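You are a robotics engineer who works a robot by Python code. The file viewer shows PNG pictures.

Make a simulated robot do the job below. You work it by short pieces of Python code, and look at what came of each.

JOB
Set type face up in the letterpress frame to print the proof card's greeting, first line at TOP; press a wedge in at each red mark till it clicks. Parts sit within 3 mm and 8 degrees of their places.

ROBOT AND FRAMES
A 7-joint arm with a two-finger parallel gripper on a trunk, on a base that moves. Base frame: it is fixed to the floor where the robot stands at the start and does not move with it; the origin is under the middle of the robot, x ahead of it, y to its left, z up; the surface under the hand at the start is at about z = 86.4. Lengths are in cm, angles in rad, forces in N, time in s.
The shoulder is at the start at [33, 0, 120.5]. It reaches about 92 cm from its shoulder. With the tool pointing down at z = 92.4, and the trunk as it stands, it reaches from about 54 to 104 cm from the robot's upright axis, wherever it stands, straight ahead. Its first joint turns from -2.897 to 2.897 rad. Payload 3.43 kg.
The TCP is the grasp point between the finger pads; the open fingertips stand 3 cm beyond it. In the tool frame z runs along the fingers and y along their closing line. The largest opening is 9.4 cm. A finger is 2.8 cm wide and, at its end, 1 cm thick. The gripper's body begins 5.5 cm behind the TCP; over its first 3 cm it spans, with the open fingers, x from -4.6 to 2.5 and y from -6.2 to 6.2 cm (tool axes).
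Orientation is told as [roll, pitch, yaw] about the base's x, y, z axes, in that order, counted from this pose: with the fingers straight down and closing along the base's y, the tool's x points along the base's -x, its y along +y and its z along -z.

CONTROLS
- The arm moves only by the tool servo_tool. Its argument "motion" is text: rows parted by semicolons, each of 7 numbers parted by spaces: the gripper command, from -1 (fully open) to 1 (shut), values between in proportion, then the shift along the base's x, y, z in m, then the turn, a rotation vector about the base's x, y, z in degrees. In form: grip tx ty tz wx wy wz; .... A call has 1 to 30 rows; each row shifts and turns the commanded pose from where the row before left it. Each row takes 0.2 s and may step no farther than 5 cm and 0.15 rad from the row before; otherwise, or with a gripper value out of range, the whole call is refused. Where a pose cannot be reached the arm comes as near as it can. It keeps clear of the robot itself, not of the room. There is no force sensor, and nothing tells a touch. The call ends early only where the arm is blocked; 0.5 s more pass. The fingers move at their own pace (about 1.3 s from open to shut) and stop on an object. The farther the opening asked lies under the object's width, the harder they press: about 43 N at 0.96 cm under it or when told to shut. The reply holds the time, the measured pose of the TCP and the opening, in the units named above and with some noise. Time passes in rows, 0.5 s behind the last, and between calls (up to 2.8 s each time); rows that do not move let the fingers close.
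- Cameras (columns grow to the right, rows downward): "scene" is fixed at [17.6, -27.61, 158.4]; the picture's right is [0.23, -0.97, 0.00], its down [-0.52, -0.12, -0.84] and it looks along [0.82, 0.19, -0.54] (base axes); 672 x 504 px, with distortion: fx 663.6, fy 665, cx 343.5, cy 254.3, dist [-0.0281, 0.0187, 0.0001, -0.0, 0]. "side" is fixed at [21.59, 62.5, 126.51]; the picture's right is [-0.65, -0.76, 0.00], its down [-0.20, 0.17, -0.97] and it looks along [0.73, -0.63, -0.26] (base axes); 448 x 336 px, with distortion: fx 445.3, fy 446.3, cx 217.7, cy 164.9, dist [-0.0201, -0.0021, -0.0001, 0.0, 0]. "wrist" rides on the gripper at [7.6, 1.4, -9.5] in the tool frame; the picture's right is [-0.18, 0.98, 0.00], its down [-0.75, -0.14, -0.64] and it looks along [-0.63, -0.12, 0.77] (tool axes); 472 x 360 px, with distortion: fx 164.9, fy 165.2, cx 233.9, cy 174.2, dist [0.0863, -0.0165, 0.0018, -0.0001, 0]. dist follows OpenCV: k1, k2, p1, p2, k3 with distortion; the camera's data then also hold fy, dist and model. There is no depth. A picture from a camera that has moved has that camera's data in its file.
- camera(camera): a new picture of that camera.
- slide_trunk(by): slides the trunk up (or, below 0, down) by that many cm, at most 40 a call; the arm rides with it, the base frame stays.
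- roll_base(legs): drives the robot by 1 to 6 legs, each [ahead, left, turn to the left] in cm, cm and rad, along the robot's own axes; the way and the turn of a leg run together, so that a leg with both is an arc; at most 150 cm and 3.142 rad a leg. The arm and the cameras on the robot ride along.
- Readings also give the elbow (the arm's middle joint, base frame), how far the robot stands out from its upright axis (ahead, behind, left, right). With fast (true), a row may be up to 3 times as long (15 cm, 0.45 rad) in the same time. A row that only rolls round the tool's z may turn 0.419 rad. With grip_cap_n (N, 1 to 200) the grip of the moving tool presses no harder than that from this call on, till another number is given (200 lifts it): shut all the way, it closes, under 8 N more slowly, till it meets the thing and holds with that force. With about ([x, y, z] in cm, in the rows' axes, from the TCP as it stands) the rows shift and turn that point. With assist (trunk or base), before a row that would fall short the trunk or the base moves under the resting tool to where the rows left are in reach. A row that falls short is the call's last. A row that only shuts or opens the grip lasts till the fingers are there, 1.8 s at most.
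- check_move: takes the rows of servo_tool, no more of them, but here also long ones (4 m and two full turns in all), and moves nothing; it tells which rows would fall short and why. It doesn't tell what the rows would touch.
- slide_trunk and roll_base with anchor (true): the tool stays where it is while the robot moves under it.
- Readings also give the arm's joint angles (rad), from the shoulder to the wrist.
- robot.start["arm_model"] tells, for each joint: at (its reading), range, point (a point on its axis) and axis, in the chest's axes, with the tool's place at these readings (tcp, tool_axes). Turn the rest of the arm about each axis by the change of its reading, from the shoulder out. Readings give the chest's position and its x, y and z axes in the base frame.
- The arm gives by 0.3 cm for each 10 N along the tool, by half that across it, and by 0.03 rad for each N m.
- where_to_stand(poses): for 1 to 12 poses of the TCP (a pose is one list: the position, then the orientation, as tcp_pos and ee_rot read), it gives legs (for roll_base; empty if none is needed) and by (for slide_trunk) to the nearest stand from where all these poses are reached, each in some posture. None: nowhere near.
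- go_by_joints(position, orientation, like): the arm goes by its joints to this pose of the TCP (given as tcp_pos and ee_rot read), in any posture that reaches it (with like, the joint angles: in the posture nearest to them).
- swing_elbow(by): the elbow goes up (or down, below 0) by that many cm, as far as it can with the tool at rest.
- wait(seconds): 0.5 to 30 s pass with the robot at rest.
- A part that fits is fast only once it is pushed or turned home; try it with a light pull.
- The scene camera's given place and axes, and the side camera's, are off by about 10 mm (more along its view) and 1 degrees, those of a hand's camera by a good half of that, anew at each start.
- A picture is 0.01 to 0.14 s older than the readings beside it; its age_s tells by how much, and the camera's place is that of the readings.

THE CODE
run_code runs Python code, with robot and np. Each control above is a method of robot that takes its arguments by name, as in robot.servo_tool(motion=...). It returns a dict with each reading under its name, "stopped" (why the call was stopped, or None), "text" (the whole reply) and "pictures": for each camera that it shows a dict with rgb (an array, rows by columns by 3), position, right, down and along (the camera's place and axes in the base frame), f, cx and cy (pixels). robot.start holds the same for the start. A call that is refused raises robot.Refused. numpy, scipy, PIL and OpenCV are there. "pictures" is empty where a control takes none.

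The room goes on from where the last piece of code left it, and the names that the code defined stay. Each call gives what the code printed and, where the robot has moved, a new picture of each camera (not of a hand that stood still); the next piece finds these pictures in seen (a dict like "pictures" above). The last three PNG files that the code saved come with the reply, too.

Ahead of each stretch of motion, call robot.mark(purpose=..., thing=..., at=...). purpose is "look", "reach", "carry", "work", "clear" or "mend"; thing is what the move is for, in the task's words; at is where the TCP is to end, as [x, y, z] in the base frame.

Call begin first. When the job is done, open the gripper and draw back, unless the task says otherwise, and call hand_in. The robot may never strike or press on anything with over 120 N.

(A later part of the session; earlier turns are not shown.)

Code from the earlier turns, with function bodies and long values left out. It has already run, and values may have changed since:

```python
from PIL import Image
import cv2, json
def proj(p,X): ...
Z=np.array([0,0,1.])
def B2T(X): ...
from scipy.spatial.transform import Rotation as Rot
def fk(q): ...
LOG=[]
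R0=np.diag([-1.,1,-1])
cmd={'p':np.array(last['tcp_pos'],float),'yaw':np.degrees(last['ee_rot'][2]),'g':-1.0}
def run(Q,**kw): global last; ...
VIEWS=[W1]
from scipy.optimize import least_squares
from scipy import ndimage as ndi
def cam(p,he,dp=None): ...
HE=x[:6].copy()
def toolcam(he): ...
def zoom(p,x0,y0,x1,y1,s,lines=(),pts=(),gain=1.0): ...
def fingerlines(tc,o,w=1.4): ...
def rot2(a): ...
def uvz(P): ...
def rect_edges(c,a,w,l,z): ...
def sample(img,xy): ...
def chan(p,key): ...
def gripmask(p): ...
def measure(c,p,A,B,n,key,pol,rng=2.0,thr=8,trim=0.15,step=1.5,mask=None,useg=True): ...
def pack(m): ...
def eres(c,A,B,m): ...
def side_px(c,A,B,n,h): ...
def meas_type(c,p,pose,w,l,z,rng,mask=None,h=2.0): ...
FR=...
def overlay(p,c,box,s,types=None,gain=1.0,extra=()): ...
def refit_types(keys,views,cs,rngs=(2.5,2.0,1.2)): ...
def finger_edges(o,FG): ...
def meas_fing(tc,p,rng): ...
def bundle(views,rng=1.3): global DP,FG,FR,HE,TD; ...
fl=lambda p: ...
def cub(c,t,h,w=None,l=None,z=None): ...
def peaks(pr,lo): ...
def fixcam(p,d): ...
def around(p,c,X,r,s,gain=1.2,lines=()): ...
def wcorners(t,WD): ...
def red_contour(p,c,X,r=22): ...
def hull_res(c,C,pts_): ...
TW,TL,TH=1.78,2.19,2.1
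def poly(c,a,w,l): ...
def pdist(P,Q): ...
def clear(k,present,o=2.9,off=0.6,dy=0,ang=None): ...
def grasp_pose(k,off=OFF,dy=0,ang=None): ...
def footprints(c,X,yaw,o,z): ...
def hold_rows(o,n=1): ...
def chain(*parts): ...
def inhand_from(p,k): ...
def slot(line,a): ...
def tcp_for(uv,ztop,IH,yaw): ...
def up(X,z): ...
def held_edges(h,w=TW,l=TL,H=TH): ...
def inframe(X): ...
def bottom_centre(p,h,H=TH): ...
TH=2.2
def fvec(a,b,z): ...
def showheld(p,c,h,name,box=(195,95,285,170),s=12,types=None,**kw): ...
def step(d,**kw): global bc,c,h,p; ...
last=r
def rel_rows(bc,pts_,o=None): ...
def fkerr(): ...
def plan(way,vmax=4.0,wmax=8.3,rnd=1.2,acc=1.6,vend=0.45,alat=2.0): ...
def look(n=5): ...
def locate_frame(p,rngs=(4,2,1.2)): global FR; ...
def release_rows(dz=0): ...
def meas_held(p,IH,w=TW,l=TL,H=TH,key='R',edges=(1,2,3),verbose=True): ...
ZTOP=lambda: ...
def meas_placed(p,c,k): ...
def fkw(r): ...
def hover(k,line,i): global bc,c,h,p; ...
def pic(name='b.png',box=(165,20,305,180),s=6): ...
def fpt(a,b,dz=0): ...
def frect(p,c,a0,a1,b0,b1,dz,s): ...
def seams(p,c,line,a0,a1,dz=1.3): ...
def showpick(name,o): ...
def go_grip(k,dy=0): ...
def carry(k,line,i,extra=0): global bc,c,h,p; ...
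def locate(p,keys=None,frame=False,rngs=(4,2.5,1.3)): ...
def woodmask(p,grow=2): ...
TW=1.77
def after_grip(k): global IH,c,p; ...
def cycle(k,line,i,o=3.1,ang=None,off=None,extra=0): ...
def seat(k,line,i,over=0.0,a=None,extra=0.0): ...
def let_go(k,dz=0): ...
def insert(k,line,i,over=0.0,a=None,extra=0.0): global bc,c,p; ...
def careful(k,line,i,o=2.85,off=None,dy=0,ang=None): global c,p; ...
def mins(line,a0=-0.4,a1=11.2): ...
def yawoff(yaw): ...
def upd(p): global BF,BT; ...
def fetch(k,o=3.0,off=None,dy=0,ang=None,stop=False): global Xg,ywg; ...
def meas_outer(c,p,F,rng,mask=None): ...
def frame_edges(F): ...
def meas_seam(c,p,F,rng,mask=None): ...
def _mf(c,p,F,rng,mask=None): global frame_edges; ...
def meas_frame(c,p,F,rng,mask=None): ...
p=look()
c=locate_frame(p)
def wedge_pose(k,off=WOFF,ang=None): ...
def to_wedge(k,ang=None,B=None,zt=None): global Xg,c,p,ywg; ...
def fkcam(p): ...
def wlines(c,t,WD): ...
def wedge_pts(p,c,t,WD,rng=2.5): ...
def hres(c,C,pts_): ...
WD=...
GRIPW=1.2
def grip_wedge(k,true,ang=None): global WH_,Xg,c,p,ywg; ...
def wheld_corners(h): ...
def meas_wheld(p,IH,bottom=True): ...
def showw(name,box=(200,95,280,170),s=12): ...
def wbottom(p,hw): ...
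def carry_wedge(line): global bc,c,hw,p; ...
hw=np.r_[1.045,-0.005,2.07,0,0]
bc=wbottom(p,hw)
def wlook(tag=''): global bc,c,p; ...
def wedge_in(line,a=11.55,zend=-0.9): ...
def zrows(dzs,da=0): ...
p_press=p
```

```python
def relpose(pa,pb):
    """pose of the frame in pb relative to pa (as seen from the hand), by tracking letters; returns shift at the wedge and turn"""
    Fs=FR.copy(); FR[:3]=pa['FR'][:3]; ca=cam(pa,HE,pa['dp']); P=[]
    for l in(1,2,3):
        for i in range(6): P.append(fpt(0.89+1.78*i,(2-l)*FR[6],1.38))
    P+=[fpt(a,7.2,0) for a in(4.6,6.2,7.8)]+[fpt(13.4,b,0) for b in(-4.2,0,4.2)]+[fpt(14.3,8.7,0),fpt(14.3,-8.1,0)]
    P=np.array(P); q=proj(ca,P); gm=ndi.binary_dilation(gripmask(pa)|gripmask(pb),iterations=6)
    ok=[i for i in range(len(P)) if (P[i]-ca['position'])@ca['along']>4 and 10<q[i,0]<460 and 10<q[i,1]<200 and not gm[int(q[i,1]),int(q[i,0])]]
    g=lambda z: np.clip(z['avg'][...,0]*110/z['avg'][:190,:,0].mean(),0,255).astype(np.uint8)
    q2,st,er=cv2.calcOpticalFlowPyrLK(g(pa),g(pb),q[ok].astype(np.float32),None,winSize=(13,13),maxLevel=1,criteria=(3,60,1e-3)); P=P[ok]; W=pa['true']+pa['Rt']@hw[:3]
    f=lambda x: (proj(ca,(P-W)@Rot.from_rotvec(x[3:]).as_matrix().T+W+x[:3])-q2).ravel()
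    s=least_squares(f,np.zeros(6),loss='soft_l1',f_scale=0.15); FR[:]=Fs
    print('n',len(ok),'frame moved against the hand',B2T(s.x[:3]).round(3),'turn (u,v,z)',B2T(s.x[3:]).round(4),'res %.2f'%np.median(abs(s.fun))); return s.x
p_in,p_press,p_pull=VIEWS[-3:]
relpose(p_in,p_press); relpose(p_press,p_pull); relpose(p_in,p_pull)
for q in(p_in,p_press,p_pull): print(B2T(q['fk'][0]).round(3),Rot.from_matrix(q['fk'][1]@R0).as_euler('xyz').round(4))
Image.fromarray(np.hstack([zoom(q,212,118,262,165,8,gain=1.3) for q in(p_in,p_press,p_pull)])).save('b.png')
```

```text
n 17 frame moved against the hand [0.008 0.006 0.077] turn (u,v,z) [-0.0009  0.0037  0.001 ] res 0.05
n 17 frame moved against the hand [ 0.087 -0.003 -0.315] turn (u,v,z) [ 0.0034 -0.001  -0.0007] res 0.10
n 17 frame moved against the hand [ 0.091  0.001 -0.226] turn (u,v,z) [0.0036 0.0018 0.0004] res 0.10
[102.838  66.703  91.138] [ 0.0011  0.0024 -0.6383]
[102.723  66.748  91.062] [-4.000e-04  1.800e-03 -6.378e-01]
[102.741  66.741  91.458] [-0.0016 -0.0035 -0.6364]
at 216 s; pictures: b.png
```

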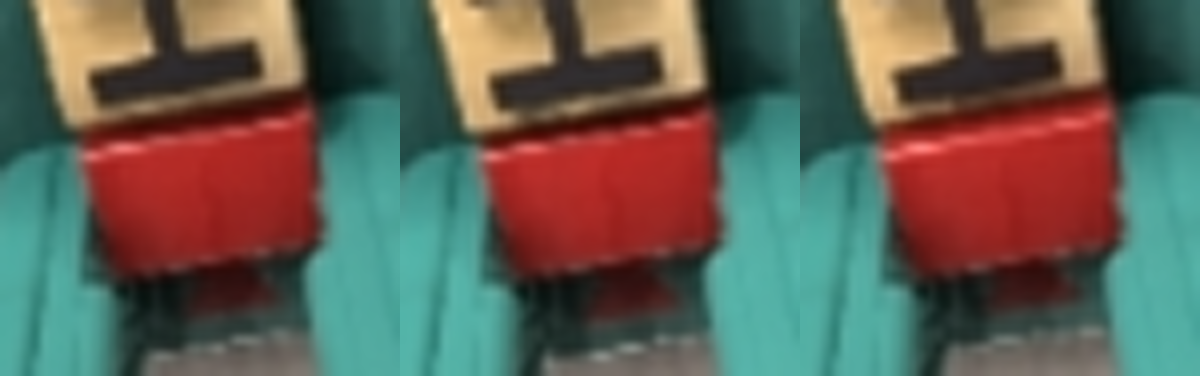

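```python
robot.mark(purpose='work',thing='wedge',at=(cmd['p']-0.35*Z).round(1).tolist())
zn=cmd['p'][2]-0.33   # command height at which the wedge just touches bottom
def press_to(d,n=3):
    dz=(zn-d)-cmd['p'][2]; run(zrows(list(np.linspace(0,dz,n+1)[1:]))); wlook('d=%.2f'%d); relpose(p_press,p); print('   open',last['opening'])
press_to(0.15,3); press_to(0.7,2); press_to(1.2,2)
showw('a.png')
```

```text
t 216.7 rows 3 uvz [102.65  66.72  91.24] err [ 0.06 -0.09  0.18] rp [0.001, 0.001] eyaw -0.02 open 2.09 q [0.278, 1.536, -1.785, 1.253, -1.536, 1.356, -1.534]
 frame [90.16 62.31  0.33] moved [-0.   -0.01  0.05] n 143 med 0.11 edges [5, 9, 13, 14, 15] dz -0.04 true-cmd [ 0.21 -0.22 -0.07] rp [0.0007 0.0014] yaw to frame -0.02
 wedge held [ 1.033  0.025  2.068 -0.019  0.   ] [(2, 3, 18, -0.12), (1, 5, 8, -0.13)]
d=0.15 wedge bottom in frame [11.606  4.215 -0.775] fk-cmd [ 0.2  -0.1   0.16]
n 17 frame moved against the hand [ 0.071  0.001 -0.062] turn (u,v,z) [ 0.0001 -0.0025 -0.0015] res 0.08
   open 2.09
t 217.4 rows 2 uvz [102.76  66.7   91.12] err [ 0.18 -0.12  0.61] rp [0.001, 0.001] eyaw -0.02 open 2.09 q [0.276, 1.534, -1.785, 1.248, -1.538, 1.356, -1.536]
 frame [90.17 62.39  0.39] moved [0.01 0.08 0.06] n 132 med 0.12 edges [5, 9, 13, 14, 15] dz -0.03 true-cmd [ 0.28 -0.15  0.44] rp [-0.0003  0.0007] yaw to frame -0.06
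 wedge held [ 1.034e+00  1.800e-02  2.069e+00 -7.400e-02  2.000e-03] [(2, 3, 18, -0.1), (1, 5, 8, -0.17)]
d=0.70 wedge bottom in frame [11.676  4.178 -0.818] fk-cmd [ 0.27 -0.03  0.65]
n 17 frame moved against the hand [-0.003  0.034 -0.004] turn (u,v,z) [ 0.0007  0.0025 -0.0016] res 0.09
   open 2.09
t 218.0 rows 2 uvz [102.76  66.7   91.12] err [ 0.18 -0.12  1.11] rp [0.001, 0.001] eyaw -0.02 open 2.09 q [0.276, 1.532, -1.785, 1.248, -1.538, 1.356, -1.538]
 frame [90.11 62.35  0.45] moved [-0.06 -0.04  0.06] n 130 med 0.11 edges [5, 9, 13, 14, 15] dz 0.05 true-cmd [ 0.22 -0.18  0.92] rp [-0.0009  0.0014] yaw to frame -0.07
 wedge held [ 1.033  0.021  2.069 -0.069  0.003] [(2, 3, 18, -0.11), (1, 5, 8, -0.02)]
d=1.20 wedge bottom in frame [11.678  4.182 -0.831] fk-cmd [ 0.21 -0.06  1.06]
n 17 frame moved against the hand [-0.001  0.035 -0.007] turn (u,v,z) [ 0.      0.0022 -0.0016] res 0.07
   open 2.09
at 218 s; pictures: scene, wrist, side, a.png
```

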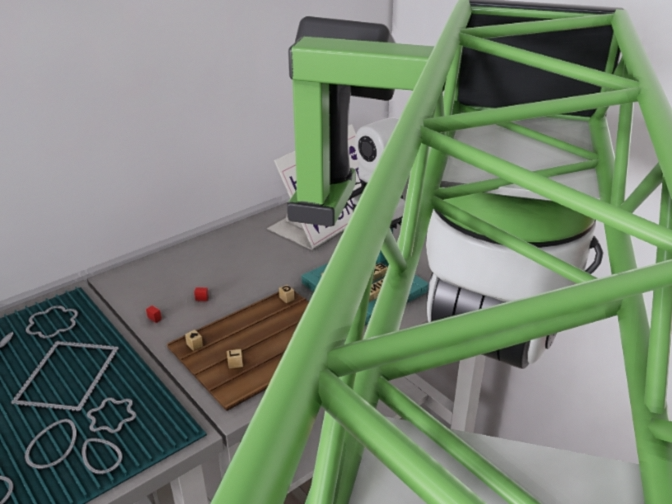

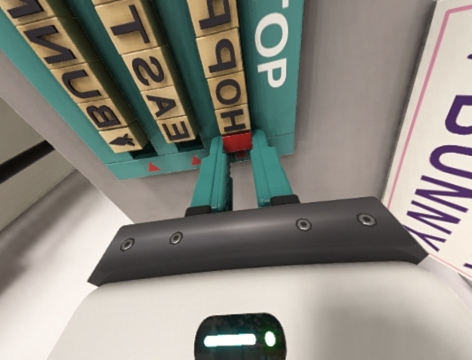

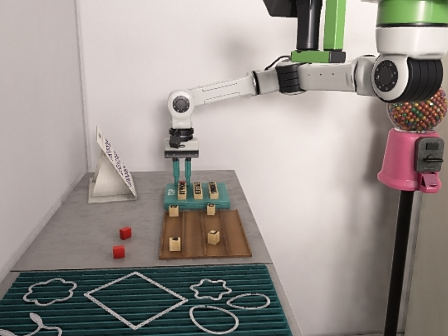

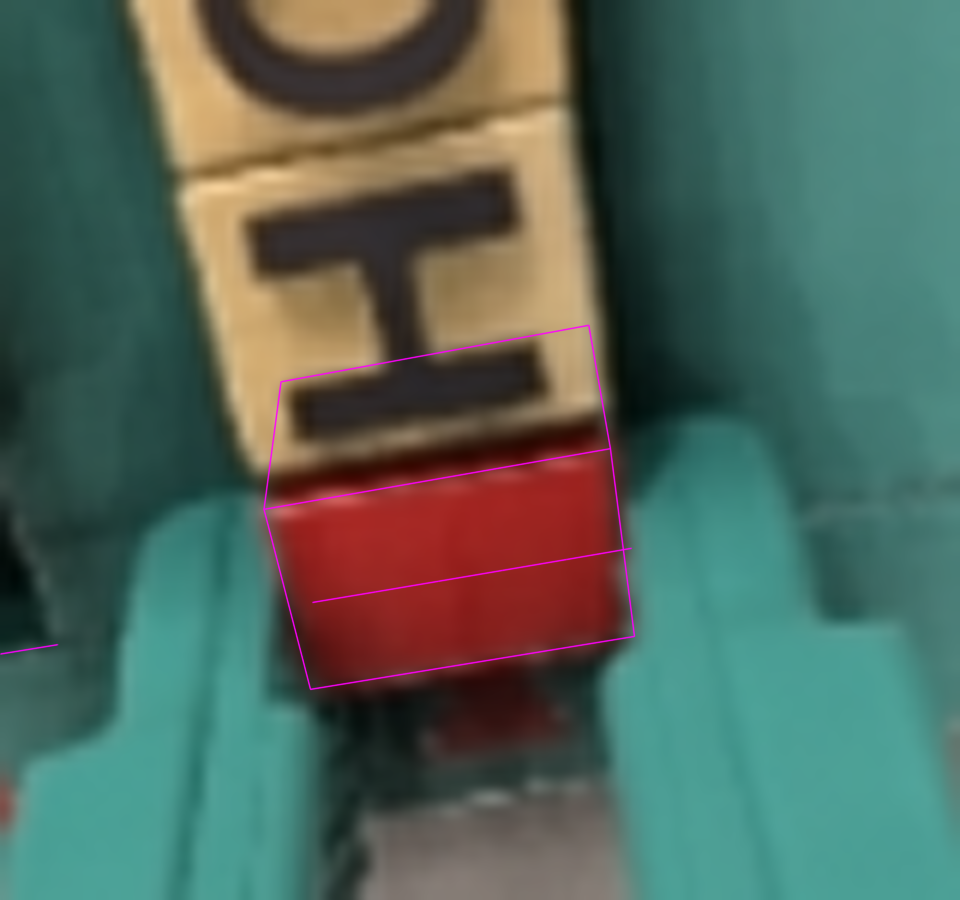

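```python
p_home=p
run(zrows([0.5,0.85,1.05]))
run(hold_rows(GRIPW,2),grip_cap_n=2); wlook('light grip'); relpose(p_home,p); p_lg=p
run(zrows([0.15,0.35,0.55]),grip_cap_n=2); wlook('light pull'); relpose(p_home,p)
Image.fromarray(np.hstack([zoom(q,212,108,262,165,8,gain=1.3) for q in(p_home,p_lg,p)])).save('b.png')
```

```text
t 218.8 rows 3 uvz [102.76  66.71  91.12] err [ 0.17 -0.11  0.06] rp [-0.001, 0.001] eyaw -0.02 open 2.09 q [0.278, 1.536, -1.785, 1.251, -1.536, 1.356, -1.534]
t 219.8 rows 2 uvz [102.76  66.71  91.12] err [ 0.17 -0.11  0.06] rp [-0.001, 0.001] eyaw -0.02 open 2.12 q [0.276, 1.536, -1.787, 1.25, -1.538, 1.358, -1.534]
 frame [90.18 62.31  0.32] moved [ 0.07 -0.04 -0.13] n 129 med 0.13 edges [5, 9, 13, 14, 15] dz -0.00 true-cmd [ 0.28 -0.24 -0.11] rp [-0.0027 -0.0018] yaw to frame -0.05
 wedge held [ 1.034  0.026  2.068 -0.106  0.003] [(2, 3, 18, -0.08), (1, 5, 8, -0.02)]
light grip wedge bottom in frame [11.668  4.179 -0.817] fk-cmd [ 0.27 -0.12  0.08]
n 17 frame moved against the hand [ 0.    -0.     0.006] turn (u,v,z) [0.0031 0.     0.0007] res 0.04
t 220.8 rows 3 uvz [102.53  66.77  91.32] err [-0.05 -0.04 -0.29] rp [-0.005, -0.001] eyaw 0.09 open 2.16 q [0.272, 1.539, -1.785, 1.25, -1.534, 1.363, -1.532]
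 frame [90.07 62.3   0.58] moved [-0.11 -0.01  0.26] n 153 med 0.12 edges [5, 9, 13, 14, 15] dz -0.00 true-cmd [ 0.07 -0.14 -0.45] rp [-0.0063 -0.0013] yaw to frame -0.32
 wedge held [ 1.036  0.043  2.068 -0.073  0.003] [(2, 3, 18, -0.07), (1, 5, 8, -0.16)]
light pull wedge bottom in frame [11.594  4.223 -0.606] fk-cmd [ 0.06 -0.02 -0.26]
n 17 frame moved against the hand [ 0.09  -0.048 -0.188] turn (u,v,z) [ 0.0087 -0.0036  0.0045] res 0.17
at 221 s; pictures: scene, wrist, side, b.png
```

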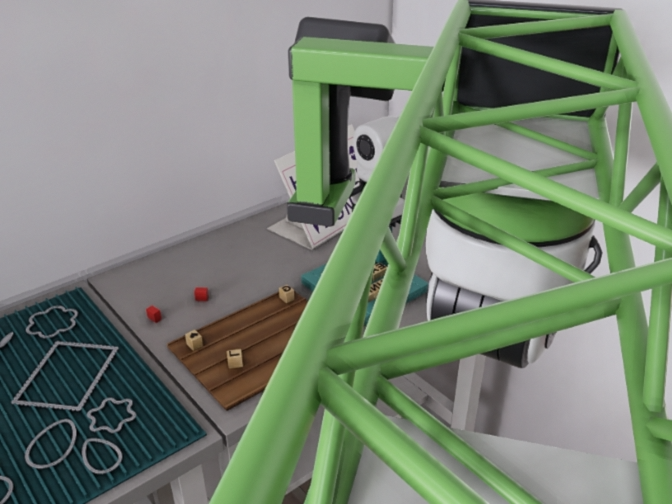

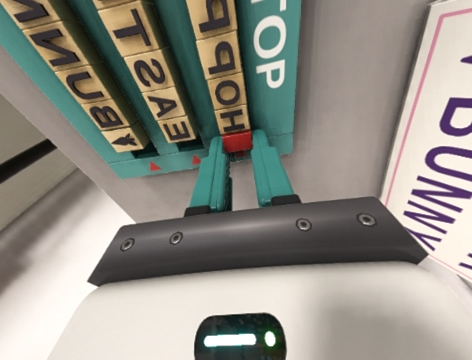

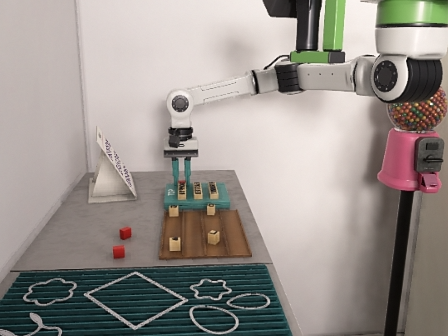

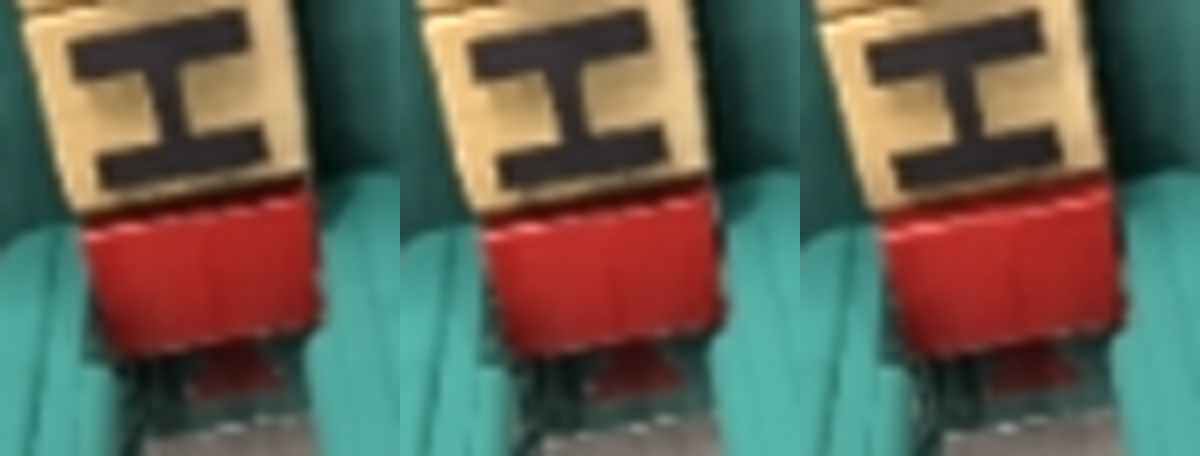

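```python
p_lp=p
run(zrows([0.2,0.42]),grip_cap_n=2); wlook('light pull 2'); relpose(p_home,p)
Image.fromarray(np.hstack([zoom(q,212,108,262,165,8,gain=1.3) for q in(p_home,p_lp,p)])).save('b.png')
```

```text
t 221.6 rows 2 uvz [102.71  66.66  91.78] err [ 0.12 -0.16 -0.25] rp [-0.002, 0.0] eyaw -0.14 open 2.16 q [0.278, 1.546, -1.78, 1.257, -1.529, 1.365, -1.532]
 frame [90.11 62.31  0.61] moved [0.04 0.   0.02] n 173 med 0.11 edges [5, 9, 13, 14, 15] dz -0.02 true-cmd [ 0.15 -0.18 -0.36] rp [-0.0003  0.0001] yaw to frame -0.29
 wedge held [ 1.081  0.006  2.016 -0.117  0.028] [(2, 3, 18, -0.14), (0, 4, 6, -0.24), (1, 5, 8, -0.17)]
light pull 2 wedge bottom in frame [11.629  4.189 -0.101] fk-cmd [ 0.14 -0.06 -0.15]
n 17 frame moved against the hand [ 0.031 -0.008 -0.688] turn (u,v,z) [ 0.0032 -0.0058  0.0066] res 0.21
at 222 s; pictures: scene, wrist, side, b.png
```

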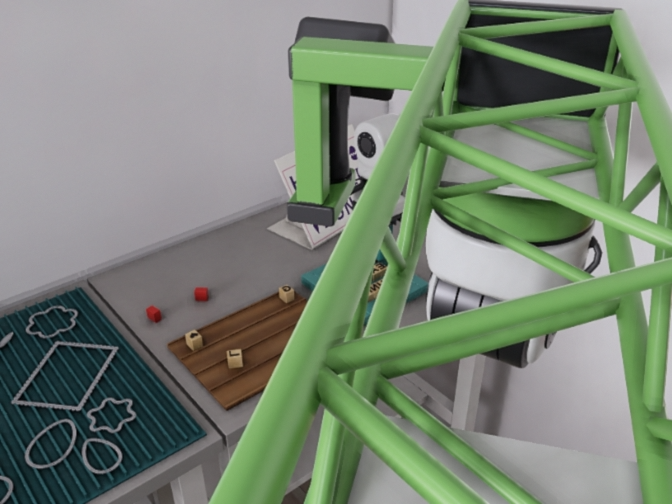

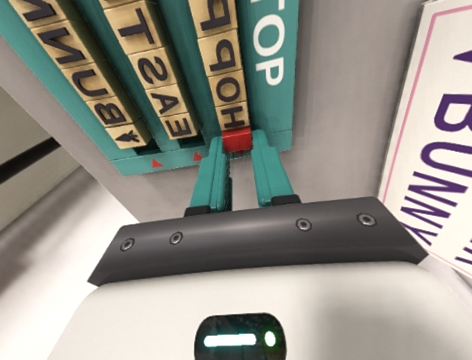

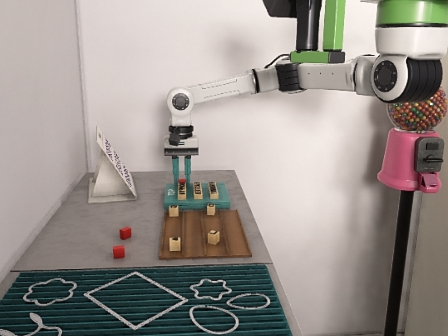

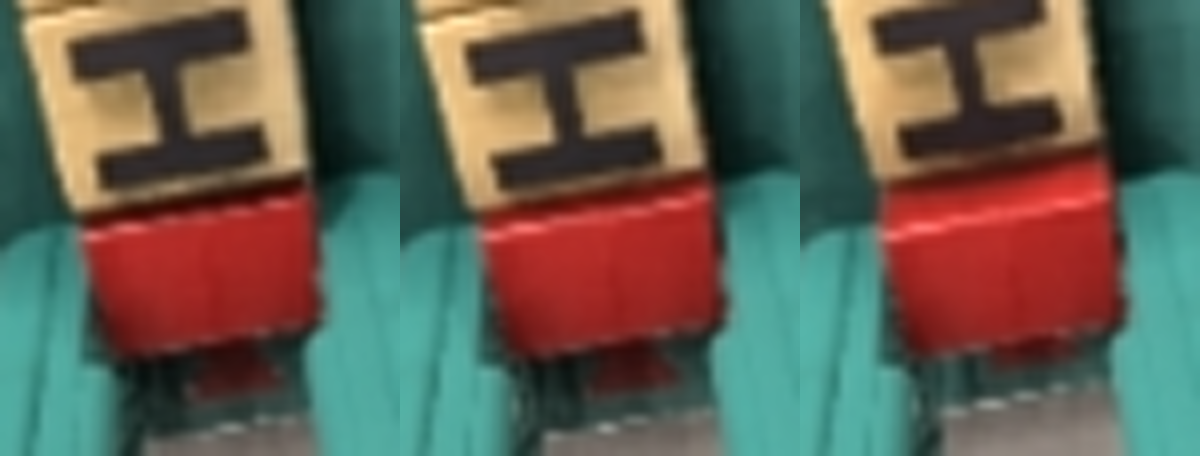

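```python
robot.mark(purpose='mend',thing='wedge',at=(cmd['p']-0.3*Z).round(1).tolist())
run(chain(lambda:zrows([-0.35,-0.68]),lambda:hold_rows(2.7)),grip_cap_n=200); wlook('open'); p_open=p
run(chain(lambda:zrows([0.3,0.52]),lambda:hold_rows(GRIPW))); p=look(); c=locate_frame(p); relpose(p_home,p); p_rg=p
Image.fromarray(np.hstack([zoom(q,212,108,262,165,8,gain=1.3) for q in(p_home,p_open,p)])).save('b.png')
def wfit(p,c,line,x0=None,free_z=True):
    """wedge in the frame from its top face: a, b, z of the top"""
    x=np.array([11.62,(2-line)*FR[6],1.2]) if x0 is None else np.array(x0,float); x0=x.copy()
    Ef=lambda x: rect_edges(FR[:2]+rot2(FR[2])@x[:2],FR[2],WD[0],WD[2],FR[3]+x[2])
    for rng in(3,1.5):
        ms=[]
        for e,(A,B,n) in enumerate(Ef(x)):
            if e==0: continue
            m=measure(c,p,A,B,n,'RG',-1,rng,thr=8,trim=0.2,step=0.8,useg=False)
            if len(m)>=3: ms.append((e,pack(m)))
        f=lambda x: np.concatenate([(eres(c,*Ef(x)[e][:2],m)+.1)/.3 for e,m in ms]+[(x-x0)/[.06,.1,.4]])
        x=least_squares(f,x,loss='soft_l1').x
    return x
print(wfit(p_open,cam(p_open,HE,p_open['dp']),1),wfit(p,c,1))
```

```text
t 222.7 rows 3 uvz [102.7   66.73  91.2 ] err [ 0.12 -0.09 -0.15] rp [-0.004, 0.0] eyaw -0.14 open 2.73 q [0.276, 1.538, -1.787, 1.251, -1.534, 1.358, -1.534]
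 frame [90.16 62.3   0.59] moved [ 0.05 -0.01 -0.02] n 140 med 0.13 edges [5, 9, 13, 14, 15] dz -0.05 true-cmd [ 0.22 -0.22 -0.34] rp [-0.0027 -0.0001] yaw to frame -0.35
 wedge held [ 1.     0.02   2.066 -0.154  0.003] [(2, 3, 18, -0.07), (1, 5, 8, -0.12)]
open wedge bottom in frame [11.644  4.159 -0.757] fk-cmd [ 0.21 -0.1  -0.1 ]
t 223.9 rows 3 uvz [102.67  66.63  91.54] err [ 0.08 -0.19 -0.33] rp [-0.004, 0.0] eyaw -0.14 open 2.07 q [0.278, 1.543, -1.782, 1.255, -1.531, 1.363, -1.532]
 frame [90.11 62.32  0.62] moved [-0.05  0.02  0.03] n 163 med 0.13 edges [5, 9, 13, 14, 15] dz 0.01 true-cmd [ 0.2  -0.22 -0.39] rp [-0.0021  0.0004] yaw to frame -0.36
n 17 frame moved against the hand [-0.002  0.041 -0.519] turn (u,v,z) [ 0.0036 -0.0039  0.0059] res 0.16
[11.60054215  4.13222227  1.49431087] [11.6658367   4.12457066  1.32695   ]
at 224 s; pictures: scene, wrist, side, b.png
```

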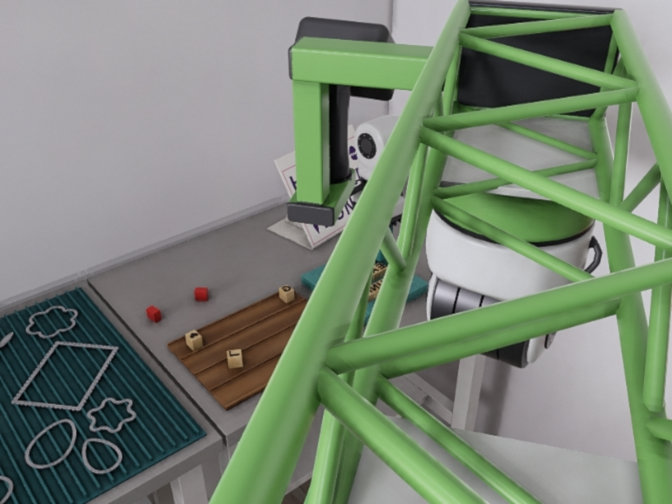

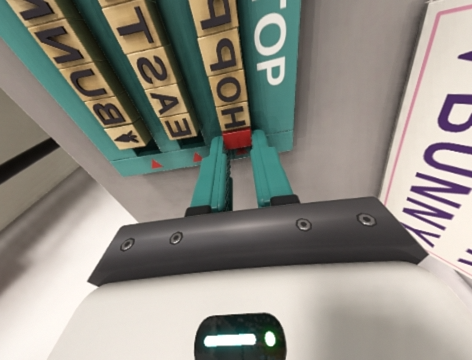

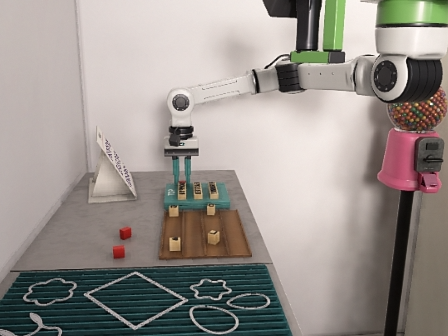

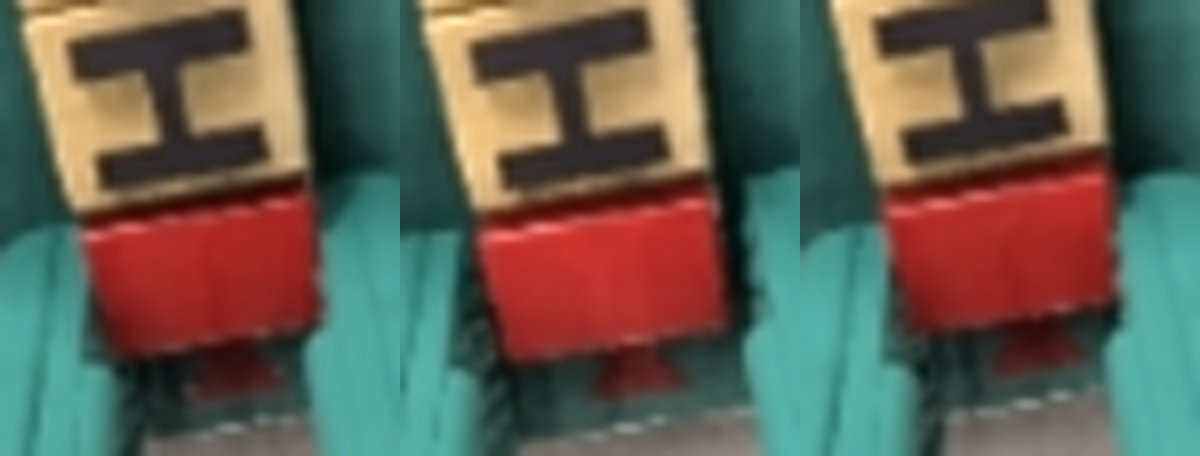

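```python
import inspect
p=look(); c=locate_frame(p); print(B2T(p['true']), fkerr(), last['opening'])
Image.fromarray(zoom(p,0,0,472,360,2,[],gain=1.2)).save('/tmp/a.png')
Image.fromarray(zoom(p,180,60,320,190,8,[],gain=1.2)).save('/tmp/b.png')
```

```text
 frame [90.11 62.31  0.62] moved [ 0. -0.  0.] n 163 med 0.11 edges [5, 9, 13, 14, 15] dz 0.01 true-cmd [ 0.2  -0.22 -0.39] rp [-0.0022  0.0005] yaw to frame -0.36
[102.78586503  66.5967714   91.47402543] [ 0.19312002 -0.09702288 -0.20916977] 2.07
at 224 s; pictures: a.png, b.png
```

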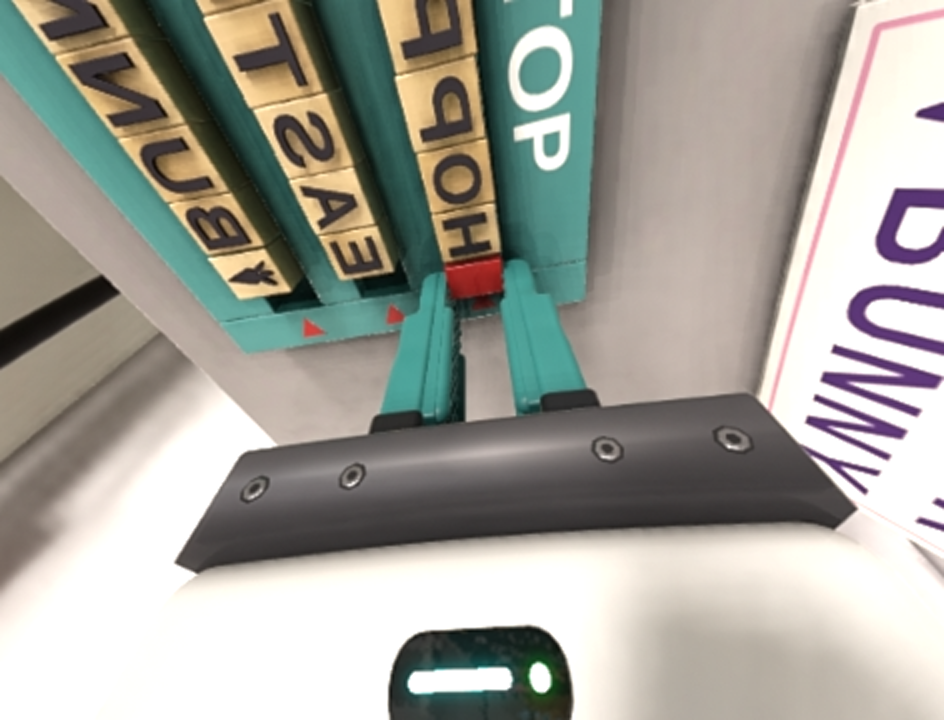

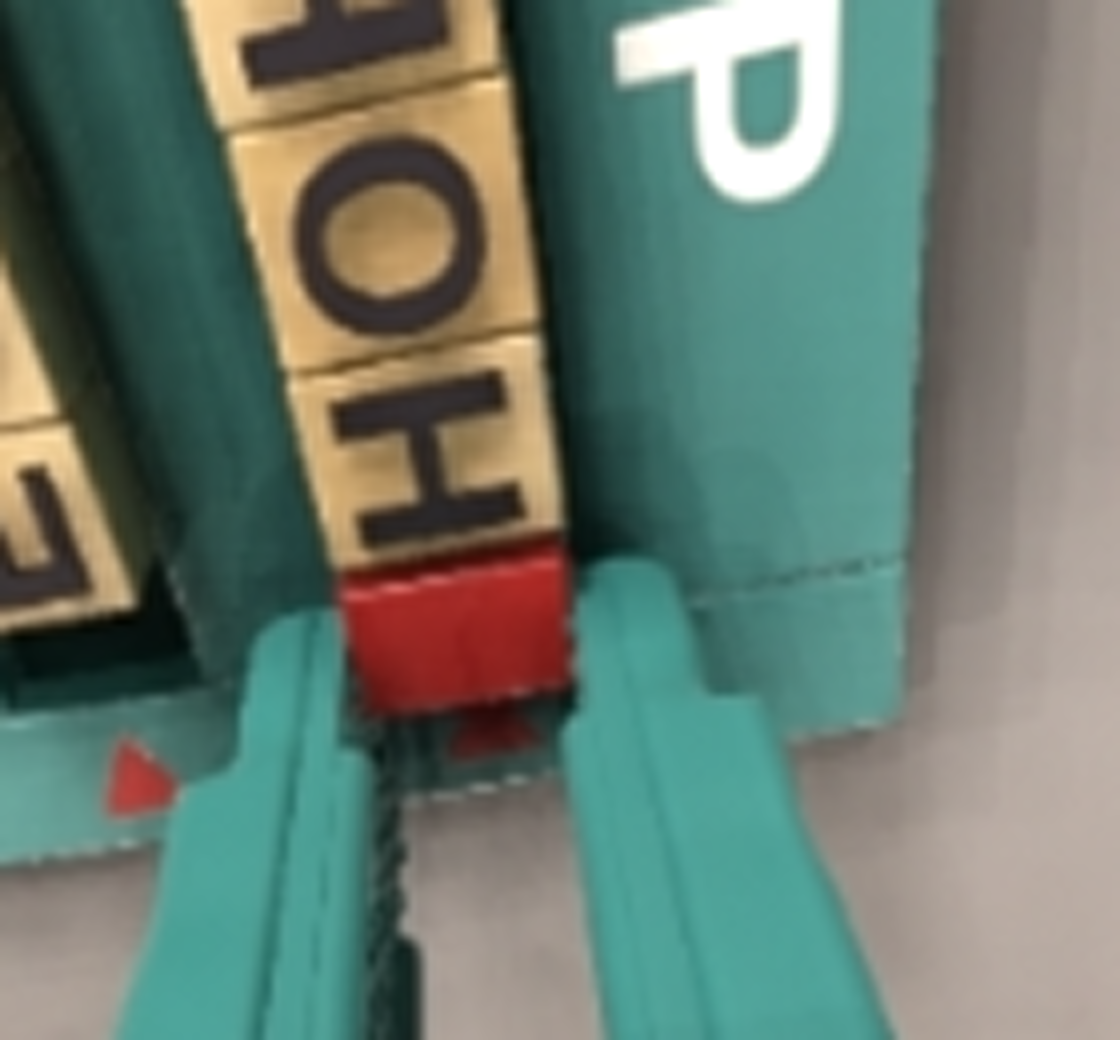

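```python
p_rg=p
hw=meas_wheld(p,np.array([1.04,0,2.55]),bottom=False); print(wbottom(p,hw), wfit(p,c,1))
robot.mark(purpose='work',thing='wedge',at=(np.array(last['tcp_pos'])-0.4*Z).round(1).tolist())
run(zrows([-0.3,-0.6,-0.9,-1.15]))
p=look(); c=locate_frame(p); print(B2T(p['true']), fkerr(), last['opening'])
relpose(p_rg,p); relpose(p_home,p); h2=meas_wheld(p,hw[:3],bottom=False)
Image.fromarray(zoom(p,180,60,320,190,8,[],gain=1.2)).save('/tmp/b.png')
```

```text
wedge held [1.077 0.022 2.447 0.025 0.017] [(2, 3, 18, -0.17), (0, 4, 3, -0.93), (1, 5, 8, -0.58)]
[11.64210703  4.16372113 -0.66661436] [11.66081596  4.12570001  1.33211218]
t 225.0 rows 4 uvz [102.88  66.76  91.5 ] err [ 0.3  -0.05  0.78] rp [-0.006, 0.002] eyaw -0.08 open 2.07 q [0.274, 1.539, -1.784, 1.244, -1.529, 1.365, -1.539]
 frame [90.14 62.31  0.59] moved [ 0.03 -0.01 -0.03] n 156 med 0.11 edges [5, 9, 13, 14, 15] dz 0.07 true-cmd [ 0.29 -0.18  0.62] rp [-0.0053  0.0039] yaw to frame -0.35
[102.86785293  66.63780197  91.33430454] [ 0.27511916 -0.05599444  0.73269084] 2.07
n 17 frame moved against the hand [-0.037 -0.039  0.133] turn (u,v,z) [ 0.0024 -0.0044 -0.0007] res 0.06
n 17 frame moved against the hand [-0.037  0.004 -0.407] turn (u,v,z) [ 0.0037 -0.0043  0.0055] res 0.08
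 wedge held [ 1.069e+00  2.000e-02  2.447e+00 -5.600e-02  2.000e-03] [(2, 3, 17, -0.11), (1, 5, 8, -0.05)]
at 225 s; pictures: scene, wrist, side, b.png
```

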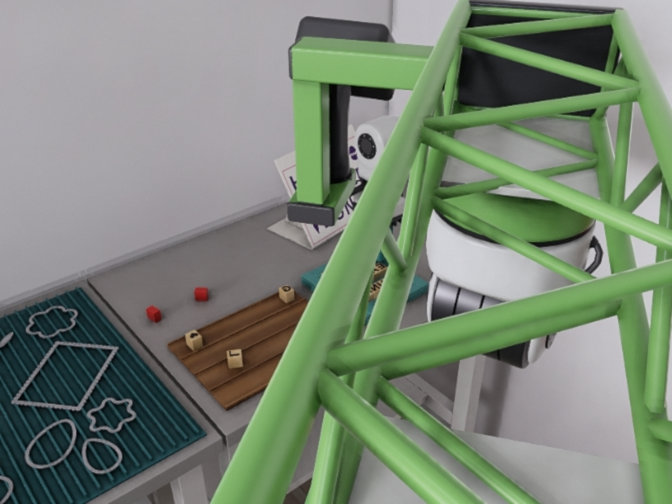

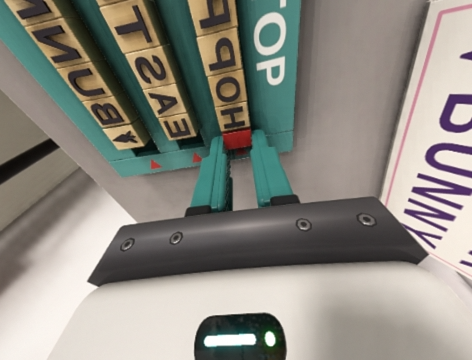

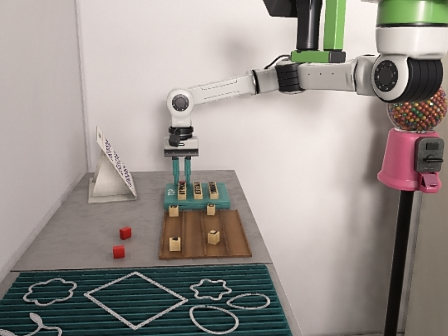

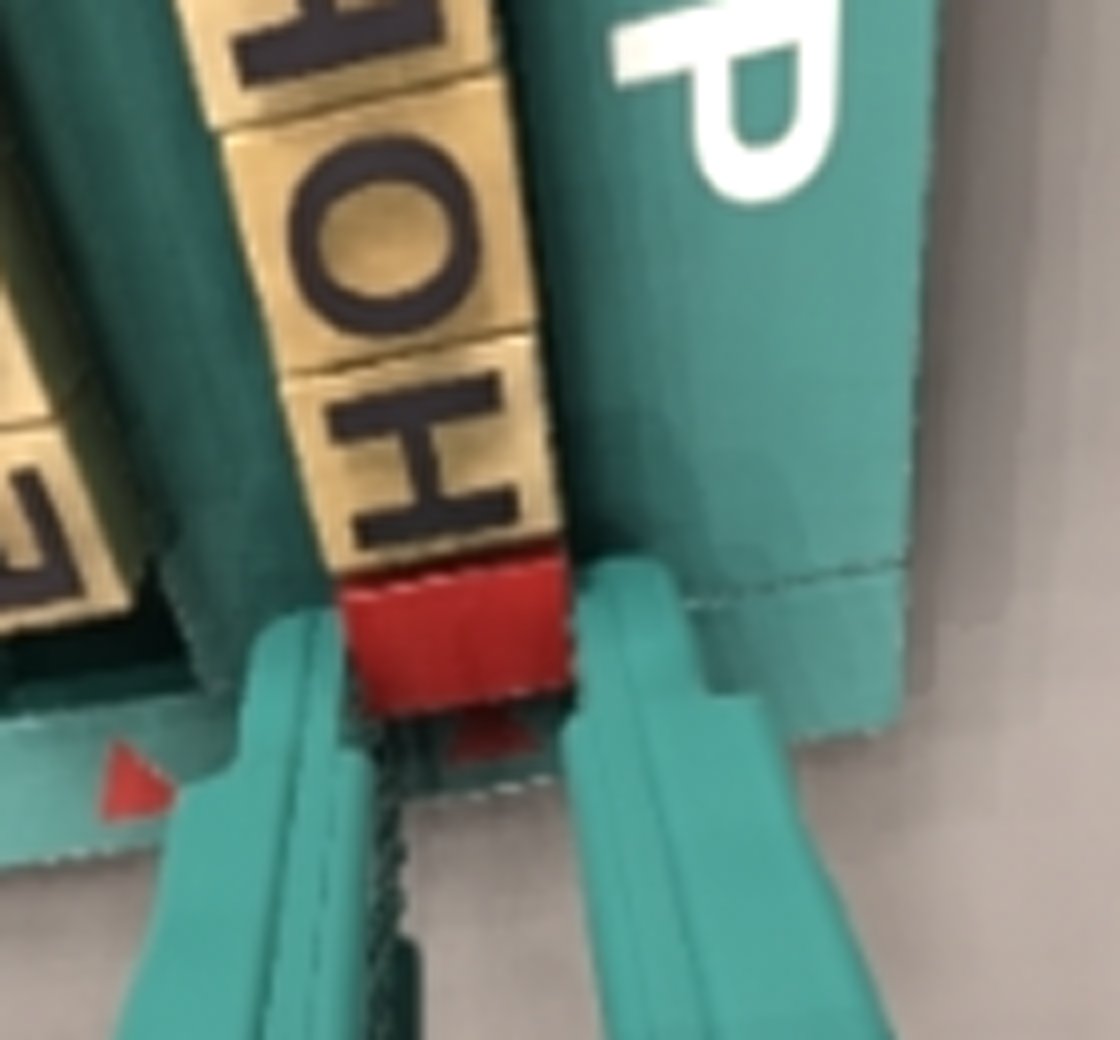

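```python
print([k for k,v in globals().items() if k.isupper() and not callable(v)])
for k in ['TH','PH','PD','DIM','TZ','ZT','WD','WH','TR','PZ','HT','WG']:
    if k in globals(): print(k, globals()[k])
print(wbottom(p,h2), len(VIEWS))
for (cm,r) in LOG[-22:]: print(r['time'], B2T(cm['p']).round(2), round(cm['g'],2), B2T(r['tcp_pos']).round(2), r['opening'])
print(last['text'])
```

```text
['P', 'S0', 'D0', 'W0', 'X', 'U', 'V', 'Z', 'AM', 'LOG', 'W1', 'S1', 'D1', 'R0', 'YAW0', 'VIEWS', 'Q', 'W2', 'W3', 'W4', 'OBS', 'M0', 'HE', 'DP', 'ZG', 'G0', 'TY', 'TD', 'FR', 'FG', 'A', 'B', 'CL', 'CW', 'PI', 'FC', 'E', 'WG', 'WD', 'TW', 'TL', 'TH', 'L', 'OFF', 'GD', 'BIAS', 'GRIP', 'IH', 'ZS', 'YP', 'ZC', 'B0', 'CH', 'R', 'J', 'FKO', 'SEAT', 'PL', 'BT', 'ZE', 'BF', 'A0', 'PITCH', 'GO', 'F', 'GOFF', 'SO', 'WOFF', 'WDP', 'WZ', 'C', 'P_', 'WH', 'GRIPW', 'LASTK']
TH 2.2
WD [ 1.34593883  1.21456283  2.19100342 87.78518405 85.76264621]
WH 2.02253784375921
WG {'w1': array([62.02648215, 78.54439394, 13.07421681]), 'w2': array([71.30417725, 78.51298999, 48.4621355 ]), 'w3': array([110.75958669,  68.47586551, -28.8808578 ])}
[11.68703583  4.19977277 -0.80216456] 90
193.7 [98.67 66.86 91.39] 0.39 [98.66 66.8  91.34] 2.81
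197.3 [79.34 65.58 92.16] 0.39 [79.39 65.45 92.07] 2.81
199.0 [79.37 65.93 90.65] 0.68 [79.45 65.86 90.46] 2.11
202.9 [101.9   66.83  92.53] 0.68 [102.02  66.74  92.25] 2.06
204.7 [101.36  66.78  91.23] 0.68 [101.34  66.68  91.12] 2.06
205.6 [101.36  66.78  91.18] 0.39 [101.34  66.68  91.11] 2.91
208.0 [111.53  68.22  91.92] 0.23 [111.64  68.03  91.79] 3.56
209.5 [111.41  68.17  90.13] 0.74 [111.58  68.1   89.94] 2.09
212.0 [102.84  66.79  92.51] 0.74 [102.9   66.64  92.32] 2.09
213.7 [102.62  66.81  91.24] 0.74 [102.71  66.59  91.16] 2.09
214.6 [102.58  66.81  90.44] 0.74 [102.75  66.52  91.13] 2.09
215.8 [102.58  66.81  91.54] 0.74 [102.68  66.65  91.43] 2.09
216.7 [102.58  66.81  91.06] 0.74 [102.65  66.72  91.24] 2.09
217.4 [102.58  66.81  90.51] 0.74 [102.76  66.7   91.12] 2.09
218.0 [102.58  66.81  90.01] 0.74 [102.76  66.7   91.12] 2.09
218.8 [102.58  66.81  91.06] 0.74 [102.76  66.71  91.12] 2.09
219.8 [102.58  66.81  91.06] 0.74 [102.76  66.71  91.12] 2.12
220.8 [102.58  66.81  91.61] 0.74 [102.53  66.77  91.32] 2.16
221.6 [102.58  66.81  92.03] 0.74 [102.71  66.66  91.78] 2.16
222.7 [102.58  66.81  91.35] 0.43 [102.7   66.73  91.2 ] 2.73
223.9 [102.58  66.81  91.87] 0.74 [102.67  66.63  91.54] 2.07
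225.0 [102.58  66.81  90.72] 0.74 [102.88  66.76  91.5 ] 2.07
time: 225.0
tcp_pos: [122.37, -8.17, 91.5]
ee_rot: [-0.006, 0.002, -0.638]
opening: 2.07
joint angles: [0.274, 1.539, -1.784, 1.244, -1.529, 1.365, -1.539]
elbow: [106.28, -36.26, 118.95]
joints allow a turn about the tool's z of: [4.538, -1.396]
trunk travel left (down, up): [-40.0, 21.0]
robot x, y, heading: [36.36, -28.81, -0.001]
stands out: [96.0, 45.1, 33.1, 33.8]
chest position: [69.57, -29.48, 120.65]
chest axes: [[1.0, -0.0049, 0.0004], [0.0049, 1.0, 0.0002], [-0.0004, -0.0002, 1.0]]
at 225 s; pictures: none, as the robot has not moved
```

```python
print(TW,TL,TH)
for i in range(74,90):
    v=VIEWS[i]; print(i,B2T(v['tcp']).round(2),B2T(v['cmd']['p']).round(2),v['open'], v is p_home)
def sheet(ids,box,s,cols=3,gain=1.2):
    ims=[zoom(VIEWS[i],*box,s,[],gain=gain) for i in ids]
    while len(ims)%cols: ims.append(np.zeros_like(ims[0]))
    return np.vstack([np.hstack(ims[i:i+cols]) for i in range(0,len(ims),cols)])
Image.fromarray(sheet(range(78,90),(200,100,280,170),6,4)).save('/tmp/a.png')
```

```text
1.77 2.19 2.2
74 [111.64  68.03  91.79] [111.53  68.22  91.92] 3.56 False
75 [111.58  68.1   89.94] [111.41  68.17  90.13] 2.09 False
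76 [102.9   66.64  92.32] [102.84  66.79  92.51] 2.09 False
77 [102.71  66.59  91.16] [102.62  66.81  91.24] 2.09 False
78 [102.75  66.52  91.13] [102.58  66.81  90.44] 2.09 False
79 [102.68  66.65  91.43] [102.58  66.81  91.54] 2.09 False
80 [102.65  66.72  91.24] [102.58  66.81  91.06] 2.09 False
81 [102.76  66.7   91.12] [102.58  66.81  90.51] 2.09 False
82 [102.76  66.7   91.12] [102.58  66.81  90.01] 2.09 True
83 [102.76  66.71  91.12] [102.58  66.81  91.06] 2.12 False
84 [102.53  66.77  91.32] [102.58  66.81  91.61] 2.16 False
85 [102.71  66.66  91.78] [102.58  66.81  92.03] 2.16 False
86 [102.7   66.73  91.2 ] [102.58  66.81  91.35] 2.73 False
87 [102.67  66.63  91.54] [102.58  66.81  91.87] 2.07 False
88 [102.67  66.63  91.54] [102.58  66.81  91.87] 2.07 False
89 [102.88  66.76  91.5 ] [102.58  66.81  90.72] 2.07 False
at 225 s; pictures: a.png
```

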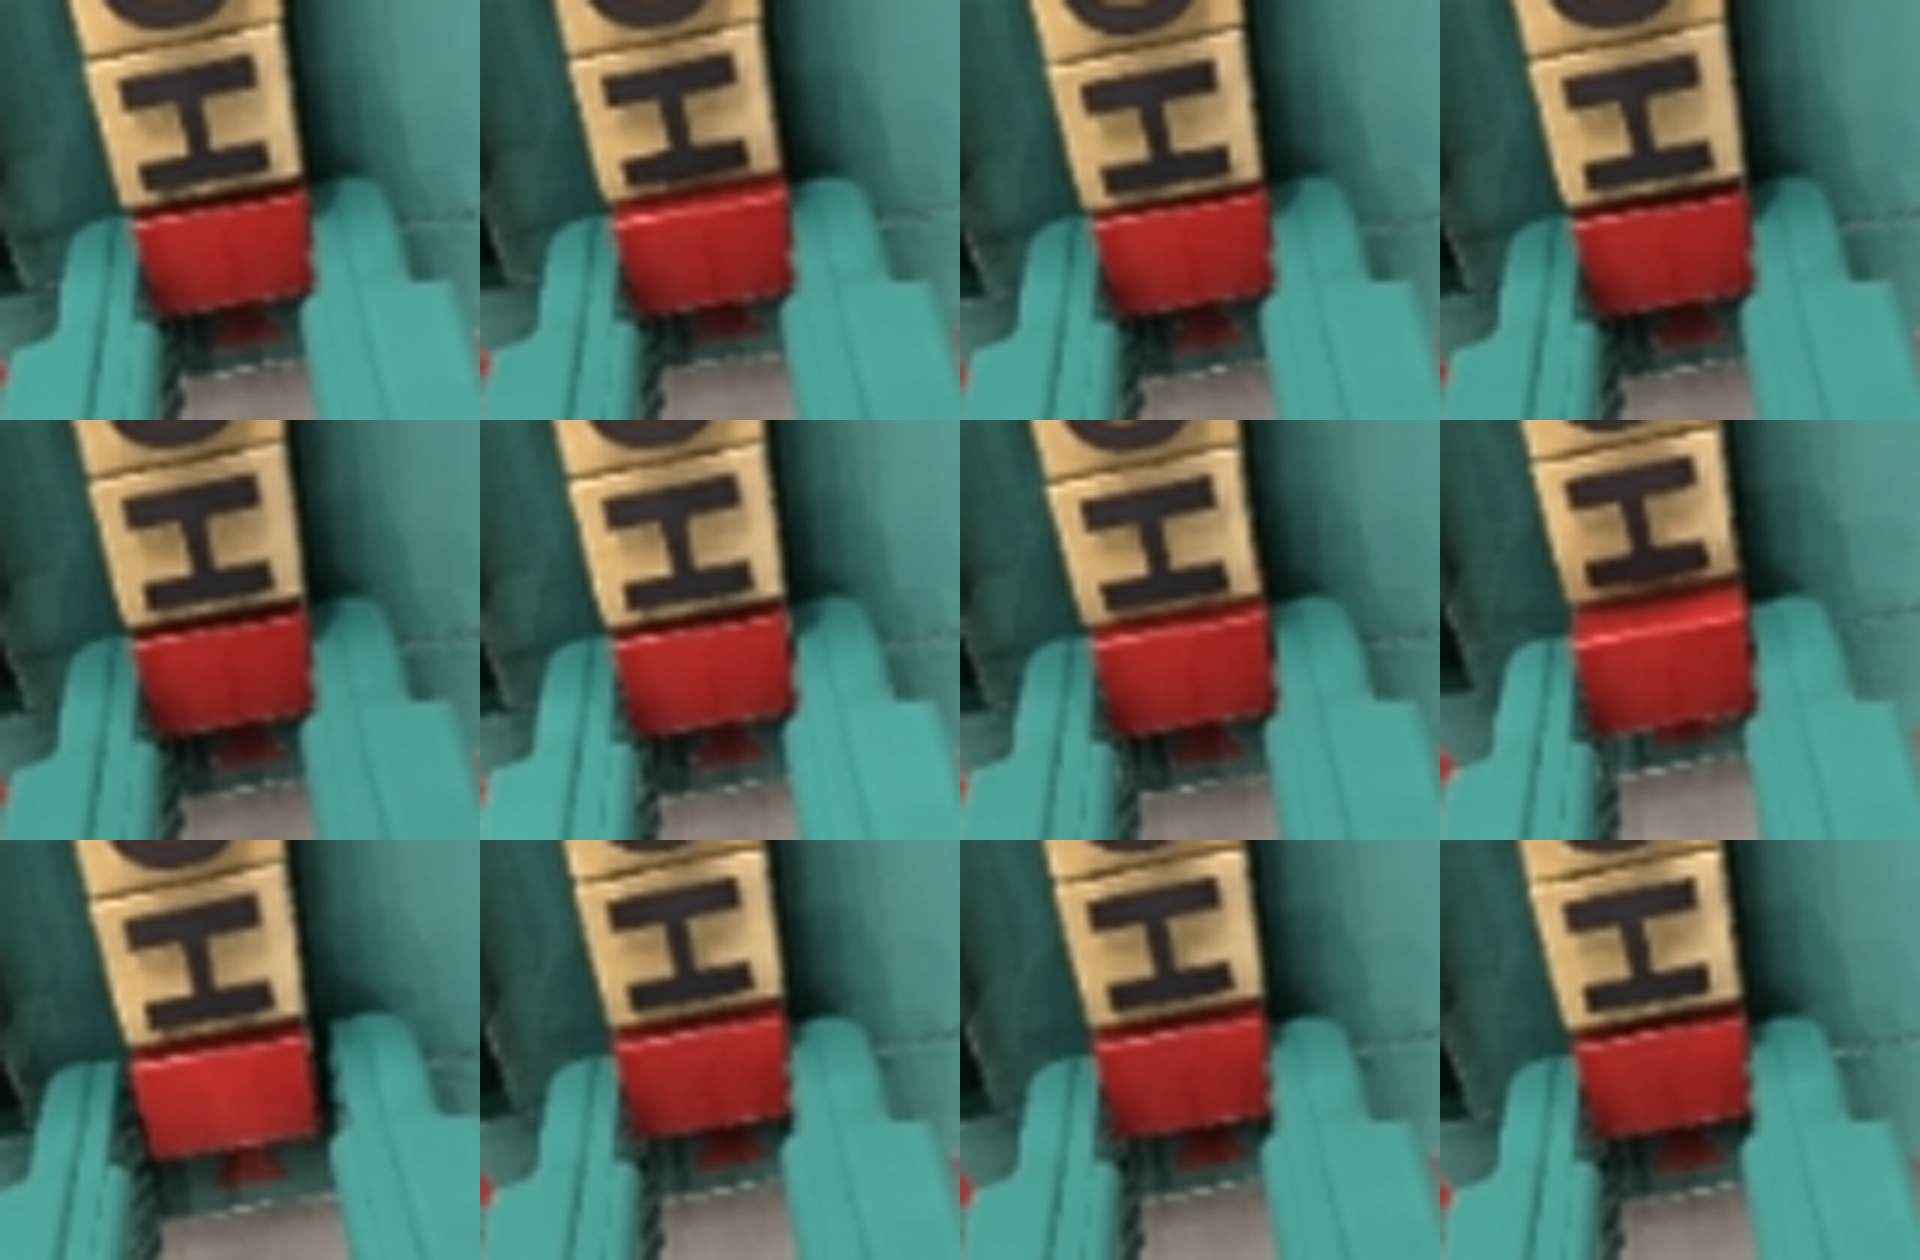

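```python
p_home2=p
robot.mark(purpose='work',thing='wedge',at=(np.array(last['tcp_pos'])+0.3*Z).round(1).tolist())
run(zrows([0.45,0.85]))
run(zrows([0.05,0.1,0.25,0.4,0.5]),grip_cap_n=2)
p=look(); c=locate_frame(p); print(B2T(p['true']), fkerr(), last['opening'])
relpose(p_home2,p); h2=meas_wheld(p,hw[:3],bottom=False)
Image.fromarray(sheet([88,89,len(VIEWS)-1],(200,100,280,170),8,3)).save('/tmp/a.png')
```

```text
t 225.7 rows 2 uvz [102.86  66.75  91.51] err [ 0.28 -0.07 -0.06] rp [-0.001, -0.001] eyaw -0.08 open 2.07 q [0.278, 1.543, -1.784, 1.255, -1.532, 1.361, -1.531]
t 226.8 rows 5 uvz [102.84  66.74  91.52] err [ 0.26 -0.07 -0.55] rp [0.0, -0.007] eyaw -0.25 open 2.16 q [0.278, 1.545, -1.785, 1.26, -1.538, 1.36, -1.524]
 frame [90.15 62.25  0.64] moved [ 0.01 -0.05  0.04] n 146 med 0.11 edges [5, 9, 13, 14, 15] dz 0.01 true-cmd [ 0.24 -0.24 -0.71] rp [-0.0006 -0.0076] yaw to frame -0.49
[102.82036369  66.56979176  91.35948482] [ 0.22762208 -0.12402383 -0.53277551] 2.16
n 16 frame moved against the hand [0.016 0.003 0.011] turn (u,v,z) [-0.0026  0.0075  0.0026] res 0.09
 wedge held [ 1.073e+00  3.100e-02  2.447e+00 -6.900e-02  2.000e-03] [(2, 3, 17, -0.11), (1, 5, 8, -0.14)]
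at 227 s; pictures: scene, wrist, side, a.png
```

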